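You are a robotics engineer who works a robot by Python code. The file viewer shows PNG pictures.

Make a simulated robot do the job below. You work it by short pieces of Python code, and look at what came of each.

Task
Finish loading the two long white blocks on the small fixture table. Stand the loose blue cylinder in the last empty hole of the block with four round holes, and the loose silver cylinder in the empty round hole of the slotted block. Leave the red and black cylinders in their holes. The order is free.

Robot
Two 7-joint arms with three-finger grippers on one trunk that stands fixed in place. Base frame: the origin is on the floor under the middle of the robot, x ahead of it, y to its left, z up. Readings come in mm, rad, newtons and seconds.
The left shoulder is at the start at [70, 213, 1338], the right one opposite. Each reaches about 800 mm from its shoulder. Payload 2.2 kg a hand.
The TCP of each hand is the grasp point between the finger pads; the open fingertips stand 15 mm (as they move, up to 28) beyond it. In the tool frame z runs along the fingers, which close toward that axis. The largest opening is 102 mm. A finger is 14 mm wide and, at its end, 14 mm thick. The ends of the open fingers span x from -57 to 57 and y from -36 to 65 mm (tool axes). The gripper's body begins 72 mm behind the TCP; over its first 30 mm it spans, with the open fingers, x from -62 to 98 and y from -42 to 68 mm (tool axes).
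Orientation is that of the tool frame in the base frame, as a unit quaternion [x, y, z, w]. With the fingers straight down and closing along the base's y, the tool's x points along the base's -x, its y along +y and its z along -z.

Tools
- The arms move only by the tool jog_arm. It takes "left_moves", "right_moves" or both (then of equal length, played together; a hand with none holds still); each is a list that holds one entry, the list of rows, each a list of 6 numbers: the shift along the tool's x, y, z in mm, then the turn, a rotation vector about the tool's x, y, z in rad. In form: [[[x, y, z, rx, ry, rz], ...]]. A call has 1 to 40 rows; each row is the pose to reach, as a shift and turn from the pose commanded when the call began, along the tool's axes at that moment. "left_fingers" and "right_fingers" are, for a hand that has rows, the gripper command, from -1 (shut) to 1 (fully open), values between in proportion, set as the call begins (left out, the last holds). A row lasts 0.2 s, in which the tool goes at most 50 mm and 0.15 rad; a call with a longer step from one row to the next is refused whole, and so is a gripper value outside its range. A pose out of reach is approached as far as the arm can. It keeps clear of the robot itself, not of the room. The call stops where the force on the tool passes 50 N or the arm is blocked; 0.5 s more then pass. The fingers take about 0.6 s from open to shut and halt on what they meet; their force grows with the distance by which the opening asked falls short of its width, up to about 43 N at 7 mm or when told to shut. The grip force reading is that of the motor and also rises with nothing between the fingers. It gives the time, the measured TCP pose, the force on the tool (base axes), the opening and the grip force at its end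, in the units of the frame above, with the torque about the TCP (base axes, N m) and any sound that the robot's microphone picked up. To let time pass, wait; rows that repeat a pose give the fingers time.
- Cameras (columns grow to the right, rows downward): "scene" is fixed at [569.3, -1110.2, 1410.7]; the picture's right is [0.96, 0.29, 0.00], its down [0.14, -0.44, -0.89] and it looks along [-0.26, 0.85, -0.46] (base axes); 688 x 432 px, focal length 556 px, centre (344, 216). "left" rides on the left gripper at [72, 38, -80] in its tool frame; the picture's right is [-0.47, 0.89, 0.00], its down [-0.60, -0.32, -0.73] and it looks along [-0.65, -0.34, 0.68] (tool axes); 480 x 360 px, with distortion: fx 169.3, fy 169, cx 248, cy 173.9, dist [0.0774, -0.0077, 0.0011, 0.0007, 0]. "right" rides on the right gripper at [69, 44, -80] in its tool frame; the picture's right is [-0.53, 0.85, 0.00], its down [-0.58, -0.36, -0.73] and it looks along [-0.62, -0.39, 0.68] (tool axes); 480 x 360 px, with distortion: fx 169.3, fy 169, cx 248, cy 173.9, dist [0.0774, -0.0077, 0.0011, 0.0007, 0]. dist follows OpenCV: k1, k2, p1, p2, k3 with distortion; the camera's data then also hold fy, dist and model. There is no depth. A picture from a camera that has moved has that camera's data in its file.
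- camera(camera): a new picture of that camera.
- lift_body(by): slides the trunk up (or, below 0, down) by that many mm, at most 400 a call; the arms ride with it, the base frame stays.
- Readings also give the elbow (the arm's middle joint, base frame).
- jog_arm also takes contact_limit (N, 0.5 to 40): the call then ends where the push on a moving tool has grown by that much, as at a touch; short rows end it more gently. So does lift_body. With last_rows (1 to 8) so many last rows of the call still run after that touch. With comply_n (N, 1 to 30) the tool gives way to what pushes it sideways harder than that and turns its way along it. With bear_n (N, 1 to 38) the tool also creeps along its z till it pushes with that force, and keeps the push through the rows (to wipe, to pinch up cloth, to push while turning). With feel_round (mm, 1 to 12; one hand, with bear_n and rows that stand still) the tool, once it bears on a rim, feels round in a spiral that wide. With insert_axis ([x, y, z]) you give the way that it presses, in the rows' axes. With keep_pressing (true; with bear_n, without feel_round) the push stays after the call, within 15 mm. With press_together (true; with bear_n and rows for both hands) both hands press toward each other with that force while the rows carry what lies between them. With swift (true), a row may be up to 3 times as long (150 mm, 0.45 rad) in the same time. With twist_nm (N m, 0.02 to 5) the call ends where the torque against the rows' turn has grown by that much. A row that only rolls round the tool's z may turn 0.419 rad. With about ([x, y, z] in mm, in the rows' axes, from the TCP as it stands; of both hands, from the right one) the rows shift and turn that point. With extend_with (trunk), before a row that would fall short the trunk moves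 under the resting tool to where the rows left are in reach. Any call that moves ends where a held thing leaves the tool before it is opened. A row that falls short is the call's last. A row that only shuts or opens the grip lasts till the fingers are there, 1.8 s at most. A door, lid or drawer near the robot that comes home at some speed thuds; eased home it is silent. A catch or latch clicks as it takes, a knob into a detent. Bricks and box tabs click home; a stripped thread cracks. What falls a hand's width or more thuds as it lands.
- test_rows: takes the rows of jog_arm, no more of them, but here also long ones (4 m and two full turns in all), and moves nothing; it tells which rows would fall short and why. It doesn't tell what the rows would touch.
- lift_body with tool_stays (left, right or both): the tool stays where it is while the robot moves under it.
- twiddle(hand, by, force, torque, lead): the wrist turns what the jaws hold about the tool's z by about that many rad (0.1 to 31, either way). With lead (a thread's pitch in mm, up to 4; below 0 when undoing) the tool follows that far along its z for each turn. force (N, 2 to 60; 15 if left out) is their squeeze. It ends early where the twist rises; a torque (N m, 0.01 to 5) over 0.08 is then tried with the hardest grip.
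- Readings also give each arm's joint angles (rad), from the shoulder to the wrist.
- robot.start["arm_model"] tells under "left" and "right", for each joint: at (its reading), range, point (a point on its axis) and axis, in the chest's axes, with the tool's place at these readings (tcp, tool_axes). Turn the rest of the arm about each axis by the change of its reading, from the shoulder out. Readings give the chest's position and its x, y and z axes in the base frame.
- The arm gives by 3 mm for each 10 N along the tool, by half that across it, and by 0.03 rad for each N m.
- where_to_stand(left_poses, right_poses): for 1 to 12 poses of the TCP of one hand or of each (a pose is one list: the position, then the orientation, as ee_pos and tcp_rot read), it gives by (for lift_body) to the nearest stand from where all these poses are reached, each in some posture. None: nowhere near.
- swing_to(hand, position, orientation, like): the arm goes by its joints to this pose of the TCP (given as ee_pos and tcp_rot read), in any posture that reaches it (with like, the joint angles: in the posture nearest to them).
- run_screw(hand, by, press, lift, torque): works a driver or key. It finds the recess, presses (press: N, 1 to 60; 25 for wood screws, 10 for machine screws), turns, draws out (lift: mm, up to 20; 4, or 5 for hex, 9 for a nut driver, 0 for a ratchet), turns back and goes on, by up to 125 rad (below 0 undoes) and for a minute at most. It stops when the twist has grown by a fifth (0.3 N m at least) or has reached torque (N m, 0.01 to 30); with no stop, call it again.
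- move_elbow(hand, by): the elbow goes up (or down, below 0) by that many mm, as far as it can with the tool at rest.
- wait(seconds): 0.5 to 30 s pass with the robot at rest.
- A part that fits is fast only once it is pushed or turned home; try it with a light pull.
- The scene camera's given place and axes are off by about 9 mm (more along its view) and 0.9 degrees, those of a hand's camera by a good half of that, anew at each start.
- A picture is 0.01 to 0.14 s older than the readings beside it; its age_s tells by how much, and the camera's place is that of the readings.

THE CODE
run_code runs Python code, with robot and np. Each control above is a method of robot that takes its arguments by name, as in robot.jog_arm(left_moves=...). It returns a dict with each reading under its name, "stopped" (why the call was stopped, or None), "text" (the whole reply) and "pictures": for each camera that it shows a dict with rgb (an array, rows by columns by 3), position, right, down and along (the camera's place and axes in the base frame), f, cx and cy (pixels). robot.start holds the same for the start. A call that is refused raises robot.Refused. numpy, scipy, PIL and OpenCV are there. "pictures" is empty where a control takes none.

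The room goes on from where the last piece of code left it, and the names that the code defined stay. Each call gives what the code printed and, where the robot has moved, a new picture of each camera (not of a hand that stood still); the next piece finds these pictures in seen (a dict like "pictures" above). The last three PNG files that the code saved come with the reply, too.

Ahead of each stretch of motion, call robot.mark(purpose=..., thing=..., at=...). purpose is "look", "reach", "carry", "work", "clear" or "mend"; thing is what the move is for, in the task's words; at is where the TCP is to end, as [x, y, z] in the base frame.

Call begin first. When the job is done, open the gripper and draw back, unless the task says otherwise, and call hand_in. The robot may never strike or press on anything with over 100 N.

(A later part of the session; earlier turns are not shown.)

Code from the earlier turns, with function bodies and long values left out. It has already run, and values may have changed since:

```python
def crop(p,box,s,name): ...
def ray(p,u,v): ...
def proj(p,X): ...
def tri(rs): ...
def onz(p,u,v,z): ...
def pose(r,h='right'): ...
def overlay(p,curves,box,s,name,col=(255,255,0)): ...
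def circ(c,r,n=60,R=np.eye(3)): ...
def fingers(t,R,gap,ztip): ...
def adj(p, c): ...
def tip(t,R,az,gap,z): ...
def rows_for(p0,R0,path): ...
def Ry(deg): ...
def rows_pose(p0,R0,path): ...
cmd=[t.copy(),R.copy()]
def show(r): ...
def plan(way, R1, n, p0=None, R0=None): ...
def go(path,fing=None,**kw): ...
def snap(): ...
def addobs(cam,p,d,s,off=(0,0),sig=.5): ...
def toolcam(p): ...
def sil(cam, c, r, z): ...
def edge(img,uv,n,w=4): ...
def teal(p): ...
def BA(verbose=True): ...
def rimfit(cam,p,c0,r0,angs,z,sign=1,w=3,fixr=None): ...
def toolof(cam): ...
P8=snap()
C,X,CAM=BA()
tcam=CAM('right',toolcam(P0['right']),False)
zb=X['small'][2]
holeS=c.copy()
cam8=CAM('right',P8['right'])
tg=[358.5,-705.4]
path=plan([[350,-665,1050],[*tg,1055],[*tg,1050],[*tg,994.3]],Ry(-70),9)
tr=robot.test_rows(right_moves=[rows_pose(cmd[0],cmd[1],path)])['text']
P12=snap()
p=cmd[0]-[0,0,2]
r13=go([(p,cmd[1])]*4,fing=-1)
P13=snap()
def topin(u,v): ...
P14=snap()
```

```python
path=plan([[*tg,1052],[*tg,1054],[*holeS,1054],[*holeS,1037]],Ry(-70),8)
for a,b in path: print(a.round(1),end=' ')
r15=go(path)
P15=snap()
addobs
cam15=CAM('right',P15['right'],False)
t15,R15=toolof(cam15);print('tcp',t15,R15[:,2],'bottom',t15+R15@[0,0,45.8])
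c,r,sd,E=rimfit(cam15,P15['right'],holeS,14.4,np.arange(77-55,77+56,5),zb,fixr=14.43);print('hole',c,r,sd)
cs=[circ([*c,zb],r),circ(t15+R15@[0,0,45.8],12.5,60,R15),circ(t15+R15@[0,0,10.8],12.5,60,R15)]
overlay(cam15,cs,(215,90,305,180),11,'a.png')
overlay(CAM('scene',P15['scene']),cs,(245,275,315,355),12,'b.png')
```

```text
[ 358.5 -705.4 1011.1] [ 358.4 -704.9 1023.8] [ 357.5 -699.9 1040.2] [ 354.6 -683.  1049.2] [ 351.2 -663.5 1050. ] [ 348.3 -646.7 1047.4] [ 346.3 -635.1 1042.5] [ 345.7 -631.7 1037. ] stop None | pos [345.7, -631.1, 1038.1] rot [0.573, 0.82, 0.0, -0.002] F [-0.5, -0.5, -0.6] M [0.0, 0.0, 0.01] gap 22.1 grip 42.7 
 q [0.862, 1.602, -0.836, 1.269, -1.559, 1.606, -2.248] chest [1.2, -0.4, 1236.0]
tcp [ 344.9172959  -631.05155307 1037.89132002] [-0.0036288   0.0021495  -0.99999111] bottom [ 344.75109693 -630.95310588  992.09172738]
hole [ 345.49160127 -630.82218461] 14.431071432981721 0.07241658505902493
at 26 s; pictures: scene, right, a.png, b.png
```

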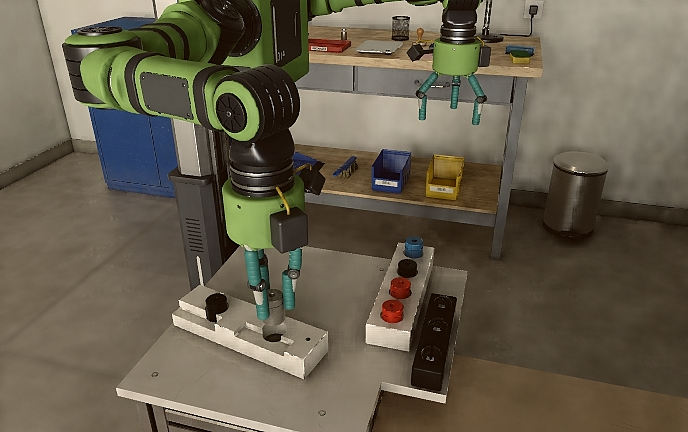

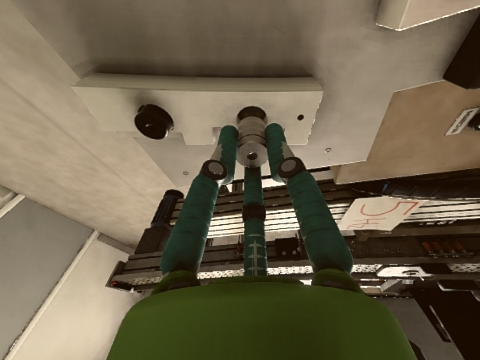

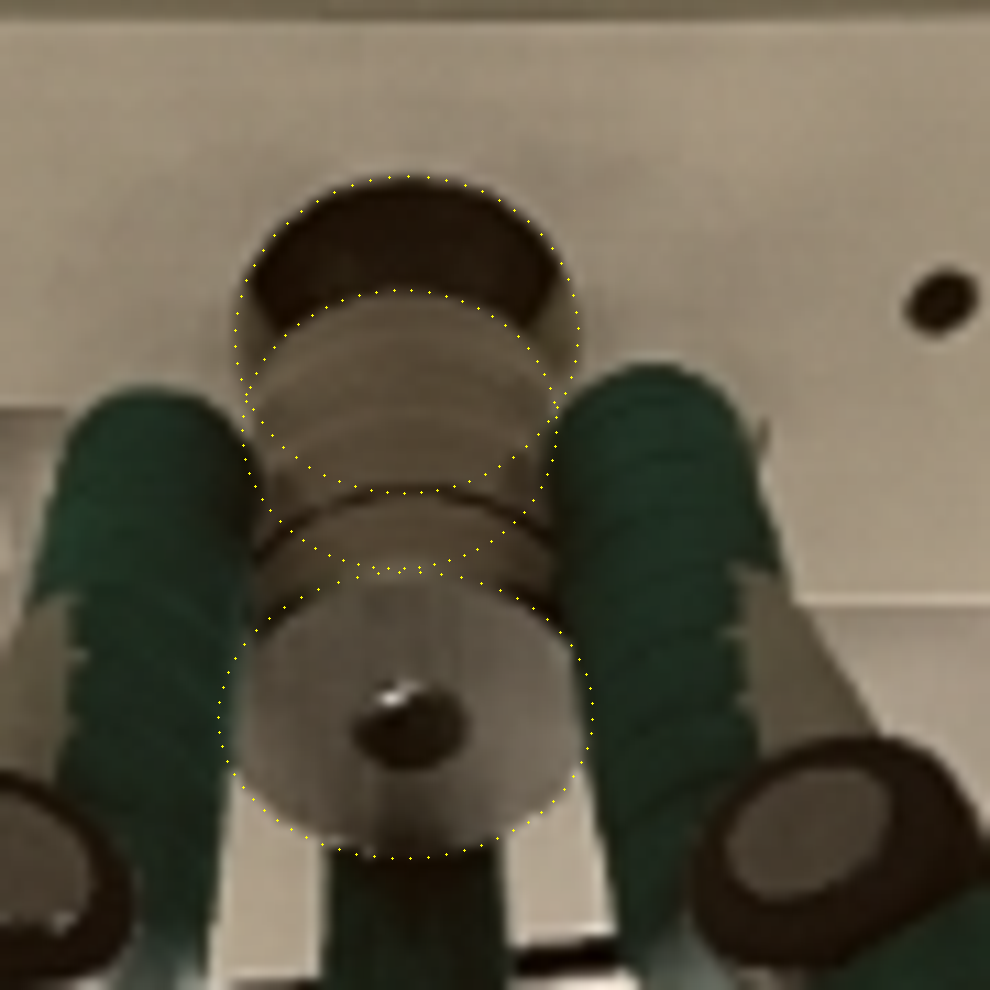

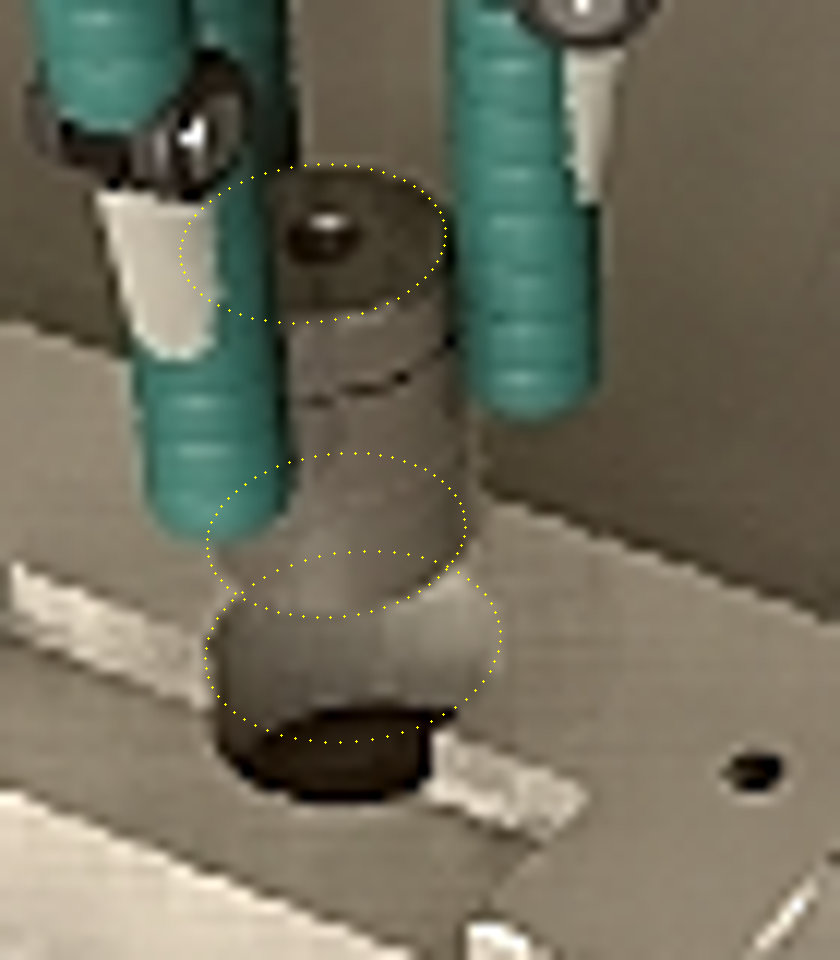

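```python
robot.mark(purpose='carry',thing='silver cylinder',at=[346,-631.7,1006])
xy=cmd[0][:2]+[0.3,0]
zs=[1032,1027.5,1024,1020.5,1016,1012,1009,1007,1005.5]
r16=go([(np.array([*xy,z]),Ry(-70)) for z in zs],contact_limit=4)
P16=snap()
crop(P16['scene'],(245,285,315,365),12,'a.png')
crop(P16['right'],(205,90,315,190),9,'b.png')
```

```text
stop None | pos [345.7, -629.8, 1008.3] rot [0.573, 0.82, 0.0, -0.001] F [-0.3, -0.3, 1.5] M [0.03, -0.02, -0.04] gap 22.1 grip 43.0 
 q [0.808, 1.599, -0.888, 1.265, -1.527, 1.503, -2.25] chest [1.1, -0.3, 1236.0]
at 28 s; pictures: scene, right, a.png, b.png
```

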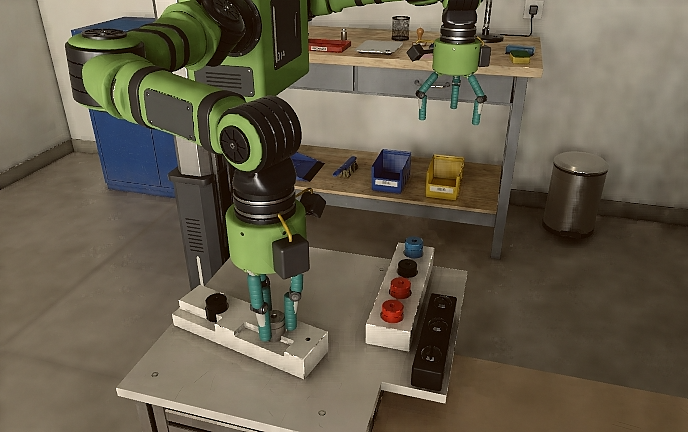

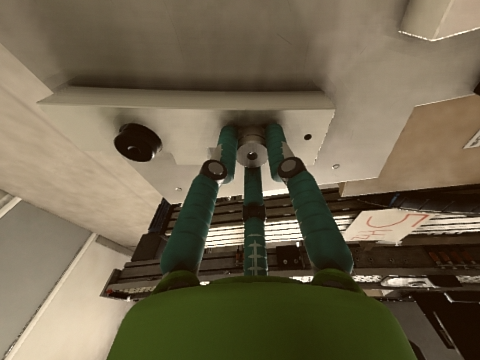

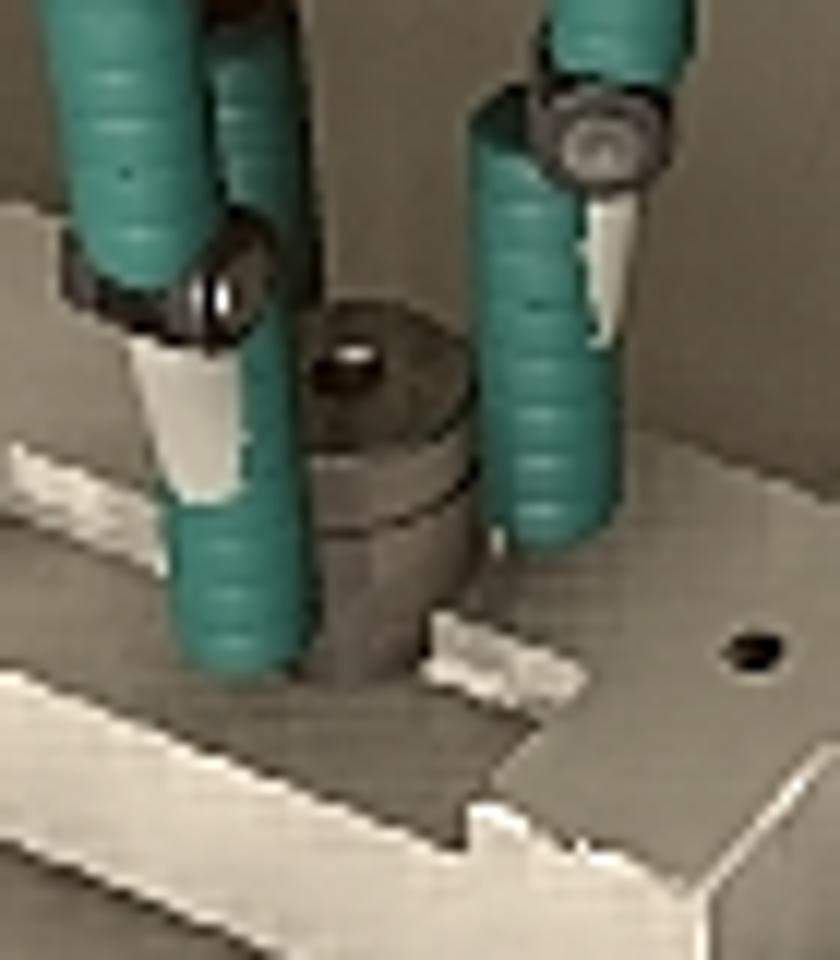

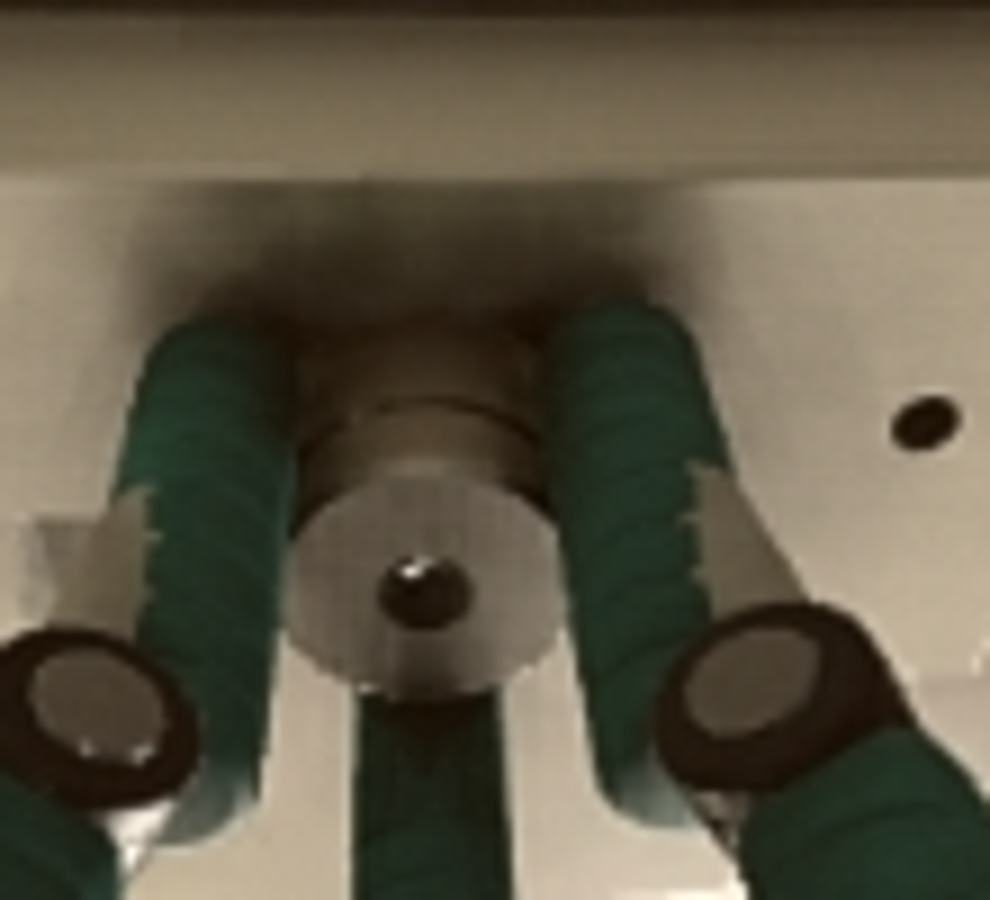

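```python
robot.mark(purpose='clear',thing='silver cylinder',at=[335,-560,1130])
r17=go([(cmd[0].copy(),cmd[1])],fing=-0.15)
assert r17['right_finger_gap']>35
P17=snap()
p=cmd[0].copy()
path=plan([[p[0],p[1],1090],[p[0],p[1]+10,1115],[335,-560,1130]],Ry(-65),7)
tr=robot.test_rows(right_moves=[rows_pose(cmd[0],cmd[1],path)])['text'];print(tr)
assert 'every row' in tr
r18=go(path,fing=1)
P18=snap()
sc=CAM('scene',P18['scene'])
eS=np.array([*holeS,zb-20+35]);eB=np.array([473.3,-419,zb-20+40.2])
cs=[circ(eS,12.5),circ(eB,12.5)]+[circ(X[n],12.5) for n in ('red1','red2','black','blackS')]
overlay(sc,cs,(170,225,470,400),5,'a.png')
crop(P18['right'],(0,0,480,240),3,'b.png')
crop(P17['right'],(205,90,315,190),8,'c.png')
```

```text
stop None | pos [345.4, -629.6, 1008.1] rot [0.573, 0.82, 0.001, -0.001] F [-0.8, -0.9, 1.8] M [0.03, -0.04, -0.03] gap 41.2 grip 0.0 
 q [0.806, 1.6, -0.89, 1.265, -1.524, 1.499, -2.251] chest [1.0, 0.0, 1236.0]
every row is in reach
stop None | pos [333.6, -560.1, 1130.6] rot [0.539, 0.842, 0.0, -0.001] F [1.1, 1.0, -1.1] M [0.02, 0.0, 0.02] gap 99.6 grip 0.0 
 q [0.958, 1.679, -0.67, 1.58, -1.503, 1.862, -2.066] chest [1.3, -0.4, 1236.0]
at 31 s; pictures: scene, right, a.png, b.png, c.png
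```

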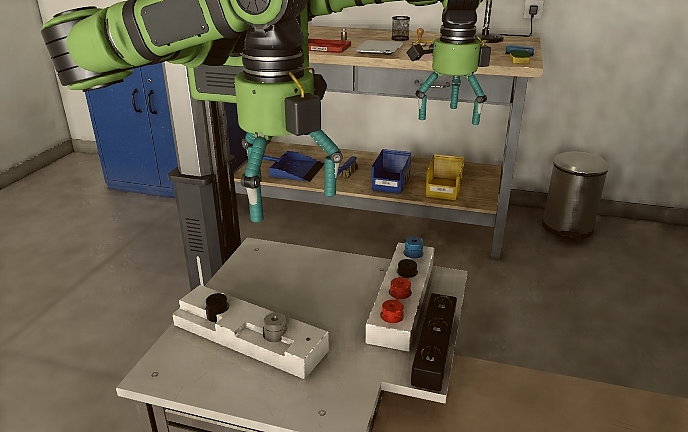

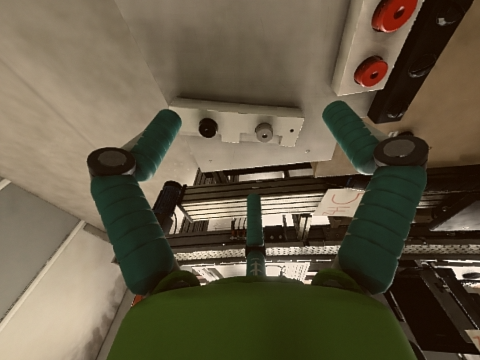

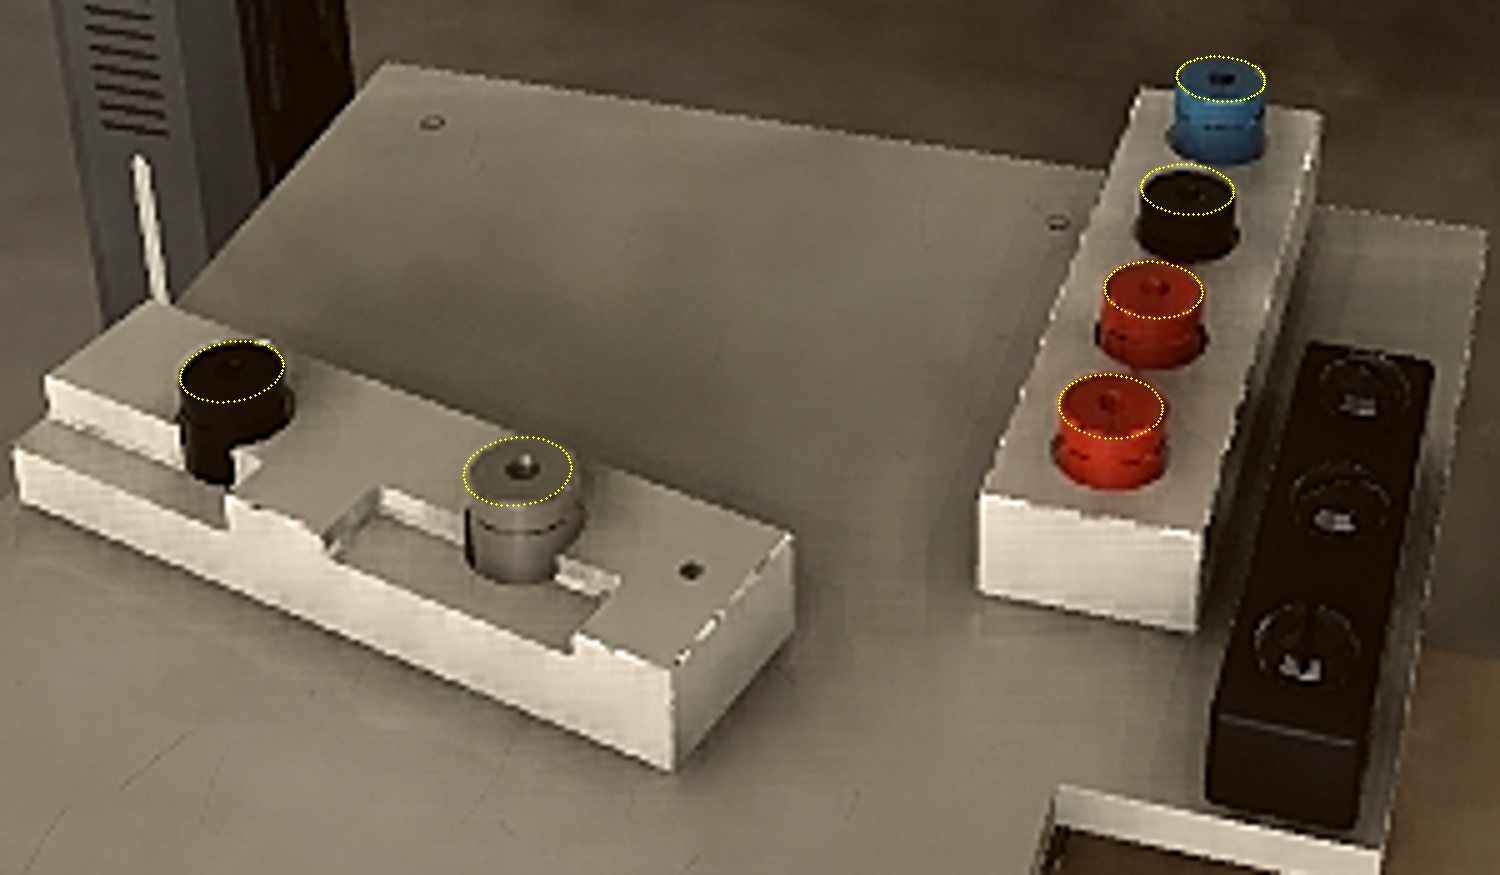

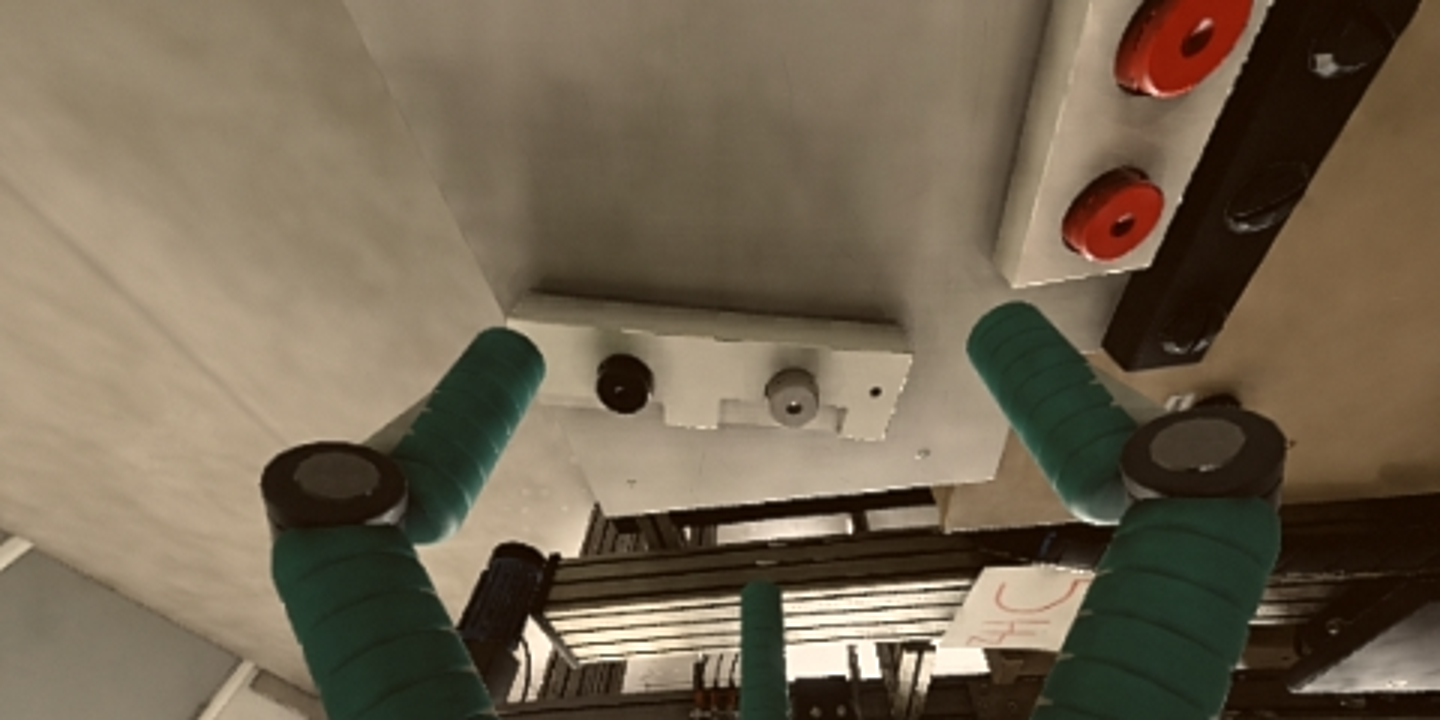

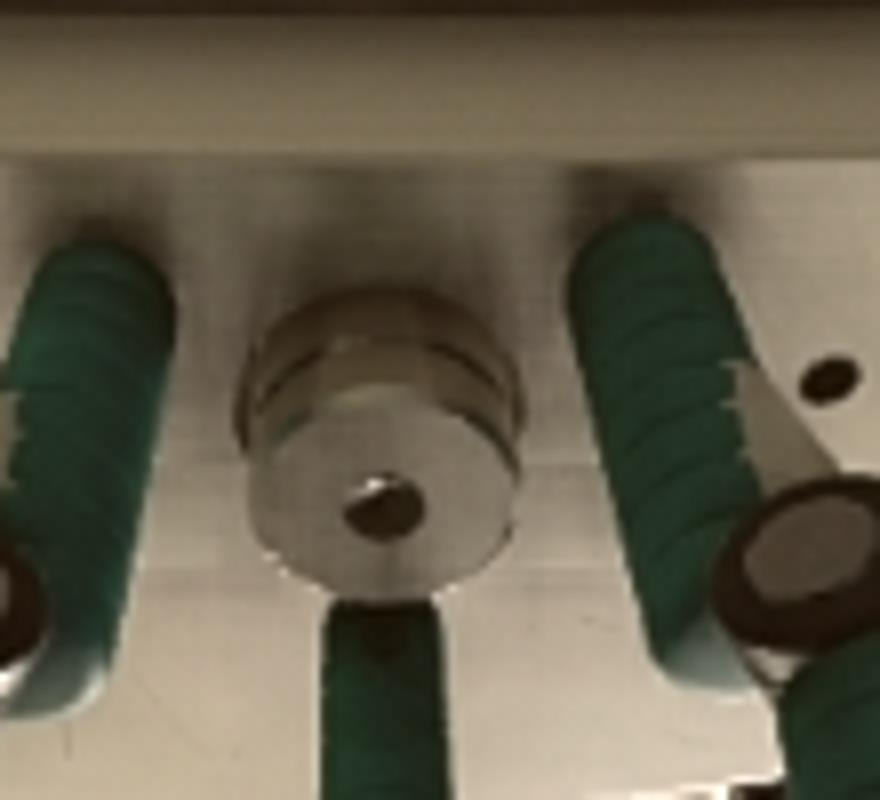

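Request:
hand_in()

```text
Handed in.
```

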